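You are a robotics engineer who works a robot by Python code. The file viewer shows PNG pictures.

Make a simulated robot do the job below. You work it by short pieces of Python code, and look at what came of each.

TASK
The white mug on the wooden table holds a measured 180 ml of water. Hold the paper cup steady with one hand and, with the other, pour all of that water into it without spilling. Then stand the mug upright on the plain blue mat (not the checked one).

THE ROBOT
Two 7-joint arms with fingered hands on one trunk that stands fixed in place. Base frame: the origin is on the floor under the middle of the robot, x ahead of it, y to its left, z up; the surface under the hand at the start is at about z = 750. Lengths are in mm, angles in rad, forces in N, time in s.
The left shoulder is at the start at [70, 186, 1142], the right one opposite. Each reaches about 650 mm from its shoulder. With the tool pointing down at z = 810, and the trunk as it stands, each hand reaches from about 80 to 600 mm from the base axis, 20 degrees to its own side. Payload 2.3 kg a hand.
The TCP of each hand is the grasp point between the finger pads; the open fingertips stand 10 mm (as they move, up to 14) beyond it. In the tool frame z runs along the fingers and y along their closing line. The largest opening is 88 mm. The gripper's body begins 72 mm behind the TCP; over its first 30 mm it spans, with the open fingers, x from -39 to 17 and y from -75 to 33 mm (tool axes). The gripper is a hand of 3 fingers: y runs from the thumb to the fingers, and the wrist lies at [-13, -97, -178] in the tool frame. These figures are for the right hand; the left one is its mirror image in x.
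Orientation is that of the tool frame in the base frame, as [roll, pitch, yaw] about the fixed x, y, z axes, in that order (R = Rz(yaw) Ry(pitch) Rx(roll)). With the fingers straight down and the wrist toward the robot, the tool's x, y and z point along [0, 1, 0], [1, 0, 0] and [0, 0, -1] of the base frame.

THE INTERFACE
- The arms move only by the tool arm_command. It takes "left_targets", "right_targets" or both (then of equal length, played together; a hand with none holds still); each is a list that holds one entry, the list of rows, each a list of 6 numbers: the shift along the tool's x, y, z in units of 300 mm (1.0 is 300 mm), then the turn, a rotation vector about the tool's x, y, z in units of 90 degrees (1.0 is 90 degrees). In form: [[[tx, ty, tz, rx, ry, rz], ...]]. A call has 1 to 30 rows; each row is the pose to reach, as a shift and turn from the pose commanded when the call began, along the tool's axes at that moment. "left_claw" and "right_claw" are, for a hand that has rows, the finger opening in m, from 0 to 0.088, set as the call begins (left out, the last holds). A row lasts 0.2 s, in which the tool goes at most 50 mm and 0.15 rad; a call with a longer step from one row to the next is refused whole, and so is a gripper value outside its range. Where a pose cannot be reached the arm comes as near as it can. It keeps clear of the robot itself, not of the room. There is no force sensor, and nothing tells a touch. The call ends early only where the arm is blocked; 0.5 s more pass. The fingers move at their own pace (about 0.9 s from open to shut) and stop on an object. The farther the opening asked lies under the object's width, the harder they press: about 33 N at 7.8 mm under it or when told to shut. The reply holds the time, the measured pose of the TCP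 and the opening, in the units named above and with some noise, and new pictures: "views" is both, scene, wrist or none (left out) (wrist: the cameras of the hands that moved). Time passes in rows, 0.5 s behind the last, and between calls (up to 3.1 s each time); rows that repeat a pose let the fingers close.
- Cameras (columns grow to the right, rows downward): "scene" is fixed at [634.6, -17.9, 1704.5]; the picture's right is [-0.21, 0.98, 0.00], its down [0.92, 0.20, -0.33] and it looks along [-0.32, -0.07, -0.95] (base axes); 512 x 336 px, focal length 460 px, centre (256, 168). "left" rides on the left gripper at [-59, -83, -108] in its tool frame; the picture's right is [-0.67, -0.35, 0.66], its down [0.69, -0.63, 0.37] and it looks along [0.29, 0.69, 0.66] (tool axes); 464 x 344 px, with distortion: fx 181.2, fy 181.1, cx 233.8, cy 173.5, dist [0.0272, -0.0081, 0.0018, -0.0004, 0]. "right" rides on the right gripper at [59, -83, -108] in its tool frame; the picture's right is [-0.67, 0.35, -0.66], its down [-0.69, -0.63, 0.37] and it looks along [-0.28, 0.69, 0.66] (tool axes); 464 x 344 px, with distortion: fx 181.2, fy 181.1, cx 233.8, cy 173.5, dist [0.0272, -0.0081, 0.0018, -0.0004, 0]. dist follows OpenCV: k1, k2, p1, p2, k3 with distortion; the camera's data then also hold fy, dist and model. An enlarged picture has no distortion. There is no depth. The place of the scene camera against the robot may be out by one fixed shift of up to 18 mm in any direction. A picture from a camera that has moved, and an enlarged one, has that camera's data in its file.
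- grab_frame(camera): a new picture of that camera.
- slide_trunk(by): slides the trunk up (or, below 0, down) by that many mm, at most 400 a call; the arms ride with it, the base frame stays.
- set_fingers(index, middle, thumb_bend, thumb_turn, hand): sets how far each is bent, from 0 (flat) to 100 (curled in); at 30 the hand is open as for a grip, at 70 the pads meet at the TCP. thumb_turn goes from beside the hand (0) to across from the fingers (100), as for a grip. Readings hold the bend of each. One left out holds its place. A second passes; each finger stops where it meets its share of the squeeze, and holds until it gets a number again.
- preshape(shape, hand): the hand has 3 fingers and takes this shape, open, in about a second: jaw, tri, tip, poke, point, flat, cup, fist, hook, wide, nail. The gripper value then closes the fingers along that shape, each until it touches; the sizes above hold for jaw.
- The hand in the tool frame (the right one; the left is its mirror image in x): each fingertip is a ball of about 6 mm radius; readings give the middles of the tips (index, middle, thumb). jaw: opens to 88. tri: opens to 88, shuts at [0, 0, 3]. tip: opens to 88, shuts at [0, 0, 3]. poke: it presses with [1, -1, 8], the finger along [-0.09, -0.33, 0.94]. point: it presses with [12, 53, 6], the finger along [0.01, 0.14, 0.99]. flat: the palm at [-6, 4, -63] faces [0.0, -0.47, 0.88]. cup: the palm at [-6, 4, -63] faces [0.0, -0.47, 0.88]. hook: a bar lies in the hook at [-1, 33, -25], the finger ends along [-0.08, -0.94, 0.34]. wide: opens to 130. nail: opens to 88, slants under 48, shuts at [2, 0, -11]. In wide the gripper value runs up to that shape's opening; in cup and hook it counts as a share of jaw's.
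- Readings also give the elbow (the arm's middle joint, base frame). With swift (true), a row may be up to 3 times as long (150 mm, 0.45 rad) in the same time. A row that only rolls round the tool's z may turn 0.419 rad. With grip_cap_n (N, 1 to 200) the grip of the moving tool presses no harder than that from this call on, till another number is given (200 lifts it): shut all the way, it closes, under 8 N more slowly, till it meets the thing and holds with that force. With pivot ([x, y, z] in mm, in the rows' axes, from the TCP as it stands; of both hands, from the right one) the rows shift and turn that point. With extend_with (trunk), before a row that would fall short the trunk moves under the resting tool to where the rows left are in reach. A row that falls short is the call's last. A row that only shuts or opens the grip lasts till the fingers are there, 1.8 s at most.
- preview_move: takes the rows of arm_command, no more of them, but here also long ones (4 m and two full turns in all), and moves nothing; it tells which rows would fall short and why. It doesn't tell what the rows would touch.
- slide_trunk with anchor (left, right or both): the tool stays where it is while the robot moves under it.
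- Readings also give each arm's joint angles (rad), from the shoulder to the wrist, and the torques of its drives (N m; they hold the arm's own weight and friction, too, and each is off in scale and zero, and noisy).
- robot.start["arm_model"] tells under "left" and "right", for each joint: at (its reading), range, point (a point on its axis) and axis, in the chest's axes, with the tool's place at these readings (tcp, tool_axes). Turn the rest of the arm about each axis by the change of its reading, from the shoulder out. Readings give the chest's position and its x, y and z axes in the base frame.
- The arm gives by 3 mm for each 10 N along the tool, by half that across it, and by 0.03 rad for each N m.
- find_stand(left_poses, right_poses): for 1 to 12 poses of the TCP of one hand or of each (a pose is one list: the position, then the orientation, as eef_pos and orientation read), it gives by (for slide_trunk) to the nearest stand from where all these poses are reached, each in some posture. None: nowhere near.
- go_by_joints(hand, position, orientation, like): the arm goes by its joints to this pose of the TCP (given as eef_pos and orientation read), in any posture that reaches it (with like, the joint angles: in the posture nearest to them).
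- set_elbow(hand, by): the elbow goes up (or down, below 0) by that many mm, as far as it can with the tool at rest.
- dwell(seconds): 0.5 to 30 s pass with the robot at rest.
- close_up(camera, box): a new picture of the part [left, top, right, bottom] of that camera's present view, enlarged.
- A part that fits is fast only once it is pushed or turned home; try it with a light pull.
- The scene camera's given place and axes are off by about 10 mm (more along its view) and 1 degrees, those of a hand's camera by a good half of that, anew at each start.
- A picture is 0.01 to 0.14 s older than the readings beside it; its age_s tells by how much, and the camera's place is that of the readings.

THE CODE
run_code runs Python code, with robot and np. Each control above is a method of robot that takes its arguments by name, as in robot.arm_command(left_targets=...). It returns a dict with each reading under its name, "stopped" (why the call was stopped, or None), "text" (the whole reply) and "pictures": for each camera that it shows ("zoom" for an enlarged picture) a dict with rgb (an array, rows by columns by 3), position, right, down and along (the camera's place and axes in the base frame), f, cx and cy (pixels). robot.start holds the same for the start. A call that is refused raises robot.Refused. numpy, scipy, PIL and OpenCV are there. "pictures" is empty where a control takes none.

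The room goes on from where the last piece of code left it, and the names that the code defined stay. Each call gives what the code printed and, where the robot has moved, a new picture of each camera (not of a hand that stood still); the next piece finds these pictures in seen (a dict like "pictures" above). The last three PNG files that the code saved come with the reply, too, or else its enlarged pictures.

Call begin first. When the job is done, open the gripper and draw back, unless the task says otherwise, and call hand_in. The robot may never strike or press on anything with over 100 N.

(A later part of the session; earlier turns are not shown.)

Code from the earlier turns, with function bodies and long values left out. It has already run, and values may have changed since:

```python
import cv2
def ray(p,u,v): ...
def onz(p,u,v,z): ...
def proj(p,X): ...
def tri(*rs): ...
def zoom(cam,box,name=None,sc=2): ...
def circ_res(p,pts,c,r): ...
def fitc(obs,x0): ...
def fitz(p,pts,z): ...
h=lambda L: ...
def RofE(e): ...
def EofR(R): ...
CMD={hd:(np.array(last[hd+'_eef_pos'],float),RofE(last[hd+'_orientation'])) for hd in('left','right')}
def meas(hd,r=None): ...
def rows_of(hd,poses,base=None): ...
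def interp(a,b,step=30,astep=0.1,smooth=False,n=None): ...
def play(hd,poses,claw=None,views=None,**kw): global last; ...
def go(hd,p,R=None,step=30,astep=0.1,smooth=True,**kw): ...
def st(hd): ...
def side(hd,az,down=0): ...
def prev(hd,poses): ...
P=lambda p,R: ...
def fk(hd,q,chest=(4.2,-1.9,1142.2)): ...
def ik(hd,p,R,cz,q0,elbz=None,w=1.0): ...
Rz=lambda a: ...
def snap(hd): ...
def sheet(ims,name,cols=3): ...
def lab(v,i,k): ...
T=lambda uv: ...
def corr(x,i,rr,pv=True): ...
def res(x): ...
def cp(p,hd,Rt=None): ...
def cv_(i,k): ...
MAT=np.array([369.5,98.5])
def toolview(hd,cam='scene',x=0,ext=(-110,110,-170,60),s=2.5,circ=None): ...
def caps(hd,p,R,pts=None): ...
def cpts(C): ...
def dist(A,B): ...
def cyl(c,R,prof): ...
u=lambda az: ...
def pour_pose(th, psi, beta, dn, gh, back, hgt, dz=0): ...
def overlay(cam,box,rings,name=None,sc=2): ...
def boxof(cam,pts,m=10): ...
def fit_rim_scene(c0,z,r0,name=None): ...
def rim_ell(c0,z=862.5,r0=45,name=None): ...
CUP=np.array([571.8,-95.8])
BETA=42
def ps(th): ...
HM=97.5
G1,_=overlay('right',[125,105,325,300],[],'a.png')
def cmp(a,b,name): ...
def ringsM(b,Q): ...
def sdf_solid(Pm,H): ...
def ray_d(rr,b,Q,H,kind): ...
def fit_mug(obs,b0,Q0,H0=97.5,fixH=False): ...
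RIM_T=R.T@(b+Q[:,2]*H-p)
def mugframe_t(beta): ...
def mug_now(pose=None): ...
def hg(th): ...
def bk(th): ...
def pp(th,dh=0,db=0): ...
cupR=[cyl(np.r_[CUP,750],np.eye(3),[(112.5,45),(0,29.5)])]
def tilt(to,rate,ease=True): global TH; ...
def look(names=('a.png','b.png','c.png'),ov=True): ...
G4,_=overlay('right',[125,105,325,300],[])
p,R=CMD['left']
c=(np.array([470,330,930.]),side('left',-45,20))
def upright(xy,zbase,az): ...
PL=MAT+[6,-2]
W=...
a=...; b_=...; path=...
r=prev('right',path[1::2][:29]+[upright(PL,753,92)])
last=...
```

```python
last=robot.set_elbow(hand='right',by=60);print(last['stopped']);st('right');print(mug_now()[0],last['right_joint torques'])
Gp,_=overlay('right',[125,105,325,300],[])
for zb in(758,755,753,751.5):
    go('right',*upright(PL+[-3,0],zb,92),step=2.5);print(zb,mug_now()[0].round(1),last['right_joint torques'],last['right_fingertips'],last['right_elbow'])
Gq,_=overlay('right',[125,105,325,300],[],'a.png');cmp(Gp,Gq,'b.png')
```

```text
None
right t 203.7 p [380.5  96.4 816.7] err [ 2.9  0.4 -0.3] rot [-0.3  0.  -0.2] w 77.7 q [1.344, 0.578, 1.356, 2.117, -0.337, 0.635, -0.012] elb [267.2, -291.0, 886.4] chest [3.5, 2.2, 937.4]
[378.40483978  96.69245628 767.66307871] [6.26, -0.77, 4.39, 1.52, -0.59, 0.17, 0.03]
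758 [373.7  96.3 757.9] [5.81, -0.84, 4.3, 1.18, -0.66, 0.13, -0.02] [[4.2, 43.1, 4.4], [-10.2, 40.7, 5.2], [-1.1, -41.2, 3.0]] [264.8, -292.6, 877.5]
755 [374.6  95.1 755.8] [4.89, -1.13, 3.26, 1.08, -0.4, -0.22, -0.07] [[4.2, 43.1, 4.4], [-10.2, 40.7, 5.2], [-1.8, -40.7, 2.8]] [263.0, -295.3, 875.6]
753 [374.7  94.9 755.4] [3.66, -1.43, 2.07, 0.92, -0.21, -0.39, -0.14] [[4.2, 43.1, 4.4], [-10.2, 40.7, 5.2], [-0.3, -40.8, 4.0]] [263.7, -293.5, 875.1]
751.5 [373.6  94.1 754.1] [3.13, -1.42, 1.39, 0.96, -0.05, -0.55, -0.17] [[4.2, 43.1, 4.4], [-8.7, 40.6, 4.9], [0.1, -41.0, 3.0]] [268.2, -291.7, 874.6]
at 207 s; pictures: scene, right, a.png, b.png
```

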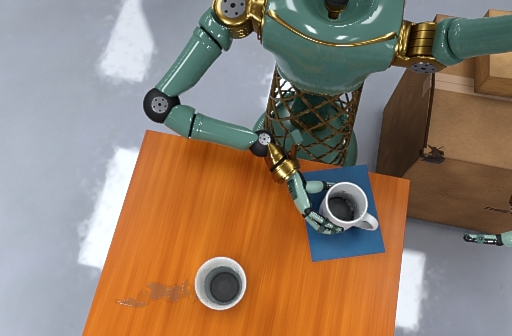

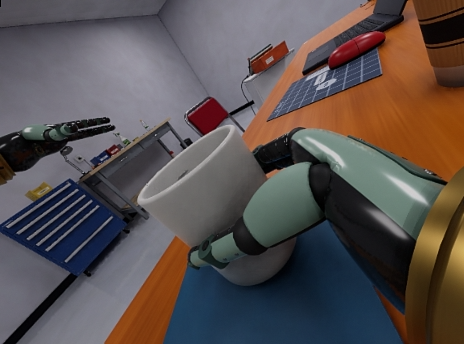

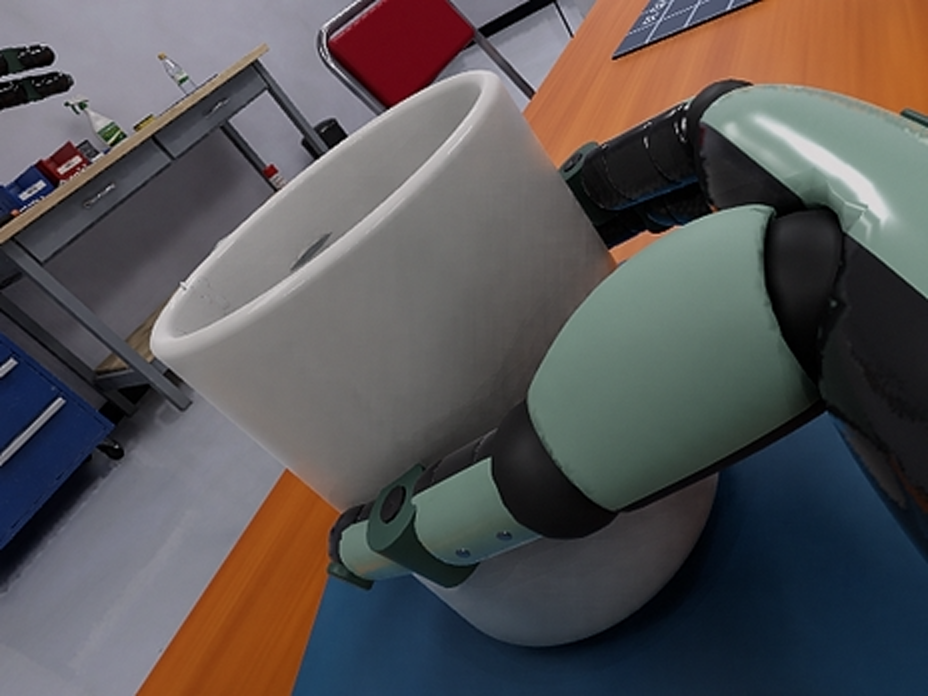

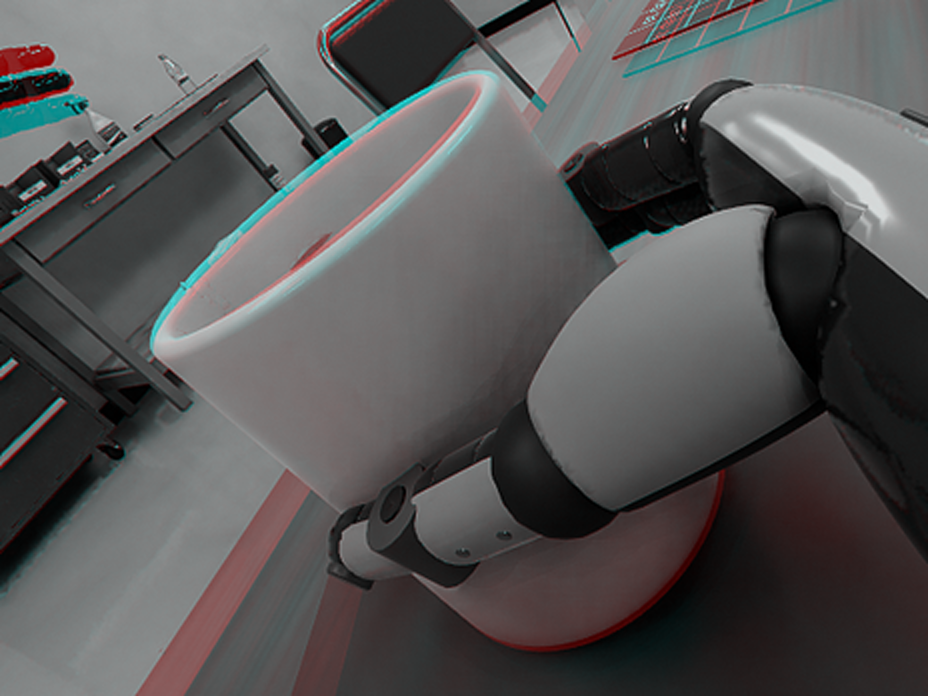

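```python
go('right',*upright(PL+[-3,0],753.5,92),step=2.5)
play('right',[CMD['right']]*4,claw=0.088);play('right',[CMD['right']]*4,claw=0.122);print(last['right_fingertips'])
p,R=CMD['right']
a=(p-85*u(92)+[0,0,8],R);b_=(a[0]+[0,-40,120],side('right',85,18));c=(np.array([400,-300,960.]),side('right',55,20))
path=interp(CMD['right'],a,step=14,smooth=True)+interp(a,b_,step=25,smooth=True)+interp(b_,c,step=35,smooth=True)
r=prev('right',path[1::2]+[c])
if 'every row' in r['text']: play('right',path);last=robot.dwell(seconds=2);st('right')
zm,_=overlay('scene',[280,150,400,270],[],'a.png')
zp,_=overlay('scene',[105,245,260,325],[],'b.png')
zr,_=overlay('right',boxof('right',np.r_[cupR[0],cyl(np.r_[600,-250,750],np.eye(3),[(0,70)])]),[],'c.png')
print(rim_ell(CUP))
```

```text
[[5.9, 67.4, -9.0], [-9.8, 67.4, -8.0], [-0.2, -66.8, -9.5]]
every row is in reach
right fingertips at the last pose, as now bent (base frame): [[452.0, -344.0, 969.0], [449.0, -348.0, 954.0], [341.0, -269.0, 964.0]]
right t 221.8 p [ 398.9 -301.4  961.3] err [-1.1 -1.4  1.3] rot [-0.2 -0.3  0.1] w 122.4 q [2.611, 1.906, 1.14, 2.098, 1.607, 0.915, -1.801] elb [52.2, -408.0, 880.7] chest [1.9, -1.5, 934.8]
(array([571. , -96.7,  45.2,  -0. ,   0. ]), 60, np.float64(0.04))
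at 222 s; pictures: scene, right, a.png, b.png, c.png
```

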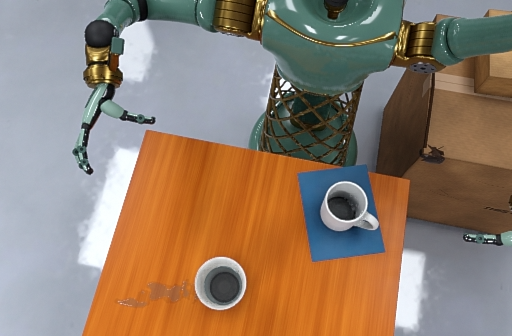

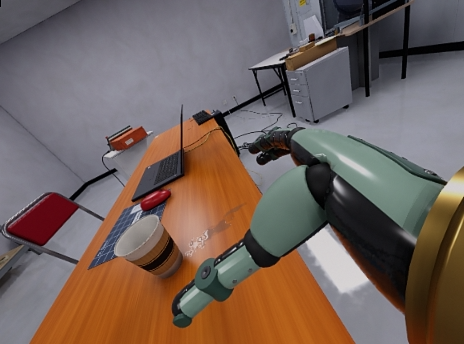

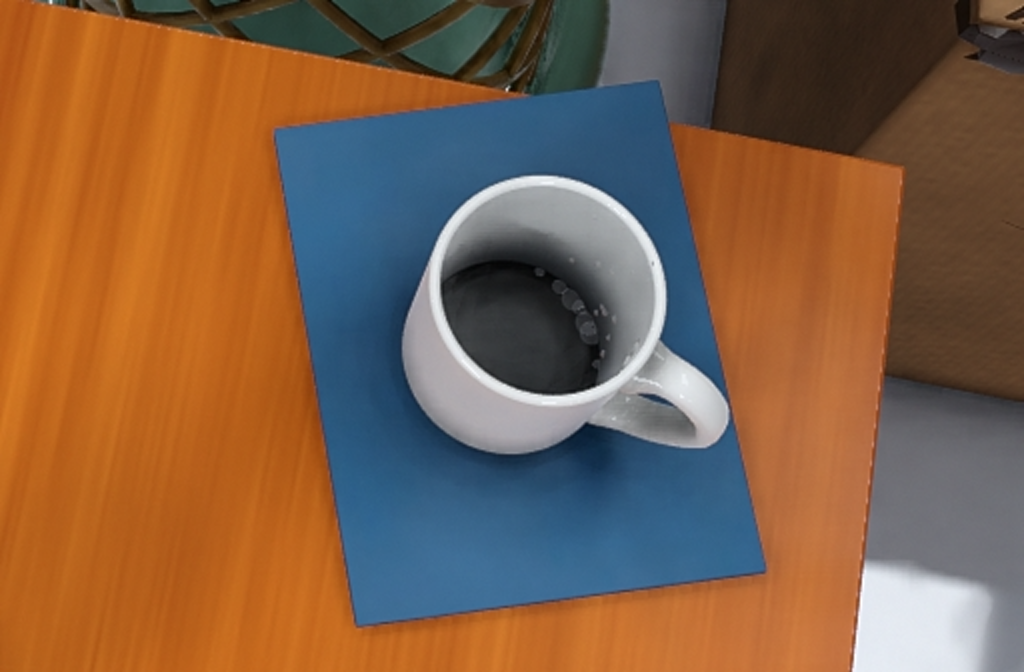

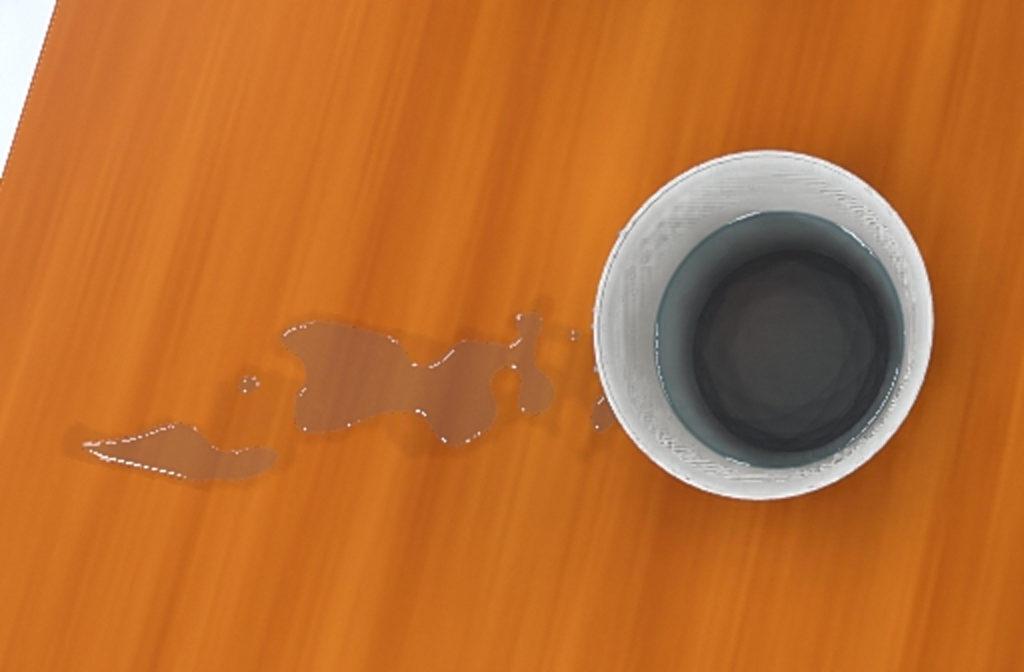

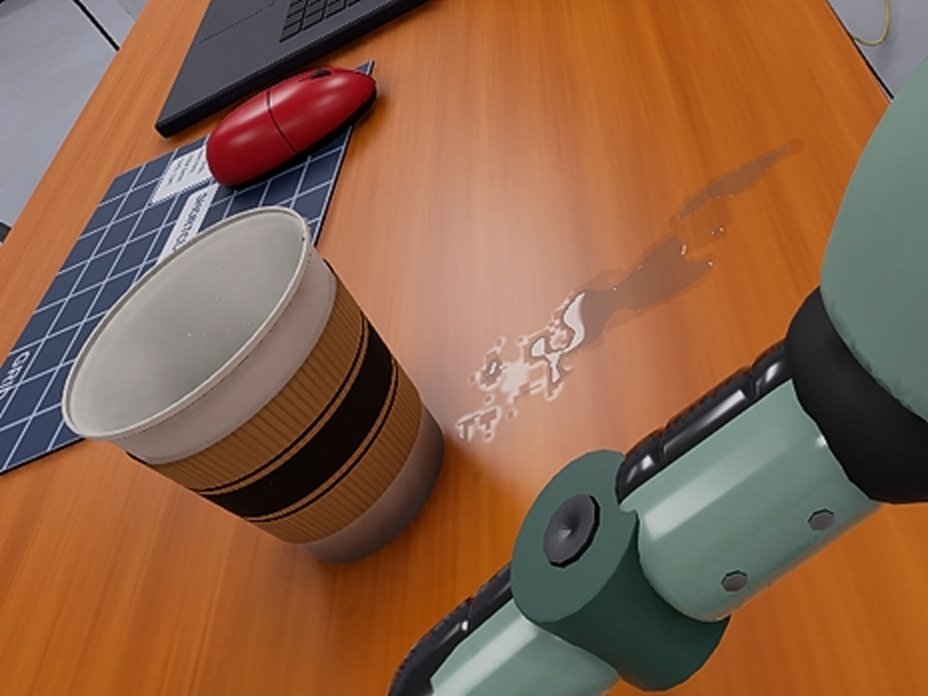

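```python
def area(poly):
    Wp=np.array([onz(zp,a/2,b/2,750)[:2] for a,b in poly]);return cv2.contourArea(Wp.astype(np.float32)),Wp
tot=0;al=[]
for poly in([(84,445),(180,422),(220,450),(272,448),(275,465),(230,481),(185,477)],[(283,333),(320,320),(395,338),(420,366),(465,340),(515,345),(520,314),(541,315),(535,355),(553,395),(530,415),(518,372),(495,378),(492,425),(455,446),(420,411),(340,430),(298,428),(305,370)],[(594,425),(600,398),(615,400),(608,430)]):
    a,Wp=area(poly);tot+=a;al.append(Wp)
al=np.vstack(al);print('puddle mm2',tot,'length',np.ptp(al,axis=0))
pts=[(765,211),(860,243),(904,340),(865,435),(770,468),(690,435),(655,345),(690,250)]
for z in(795,800,805,810,815): print(z,fitz(zp,np.array(pts)/2,z))
print('floor',[ (z,fitz(cv_(11,'cup'),[T(x) for x in[(1799,829),(1854,884),(1799,940),(1744,885)]],z)[0]) for z in(750,755,760)])
print('mug',fitz(zm,np.array([(540,175),(640,220),(666,295),(630,375),(550,406),(460,360),(428,285),(465,205)])/2,850))
```

```text
puddle mm2 2251.676110056229 length [ 68.27455015 151.06942818]
795 (array([570.3, -98. ,  35.8]), np.float64(0.6))
800 (array([570.6, -97.5,  35.6]), np.float64(0.6))
805 (array([570.9, -97. ,  35.4]), np.float64(0.6))
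810 (array([571.2, -96.5,  35.2]), np.float64(0.6))
815 (array([571.5, -96.1,  35. ]), np.float64(0.6))
floor [(750, array([542.4, -79.8,  29.2])), (755, array([542.9, -79.4,  29.1])), (760, array([543.3, -79.1,  28.9]))]
mug (array([374.5,  96.1,  39.6]), np.float64(0.6))
at 222 s; pictures: none, as the robot has not moved
```

Request:
hand_in()

```text
Handed in.
```

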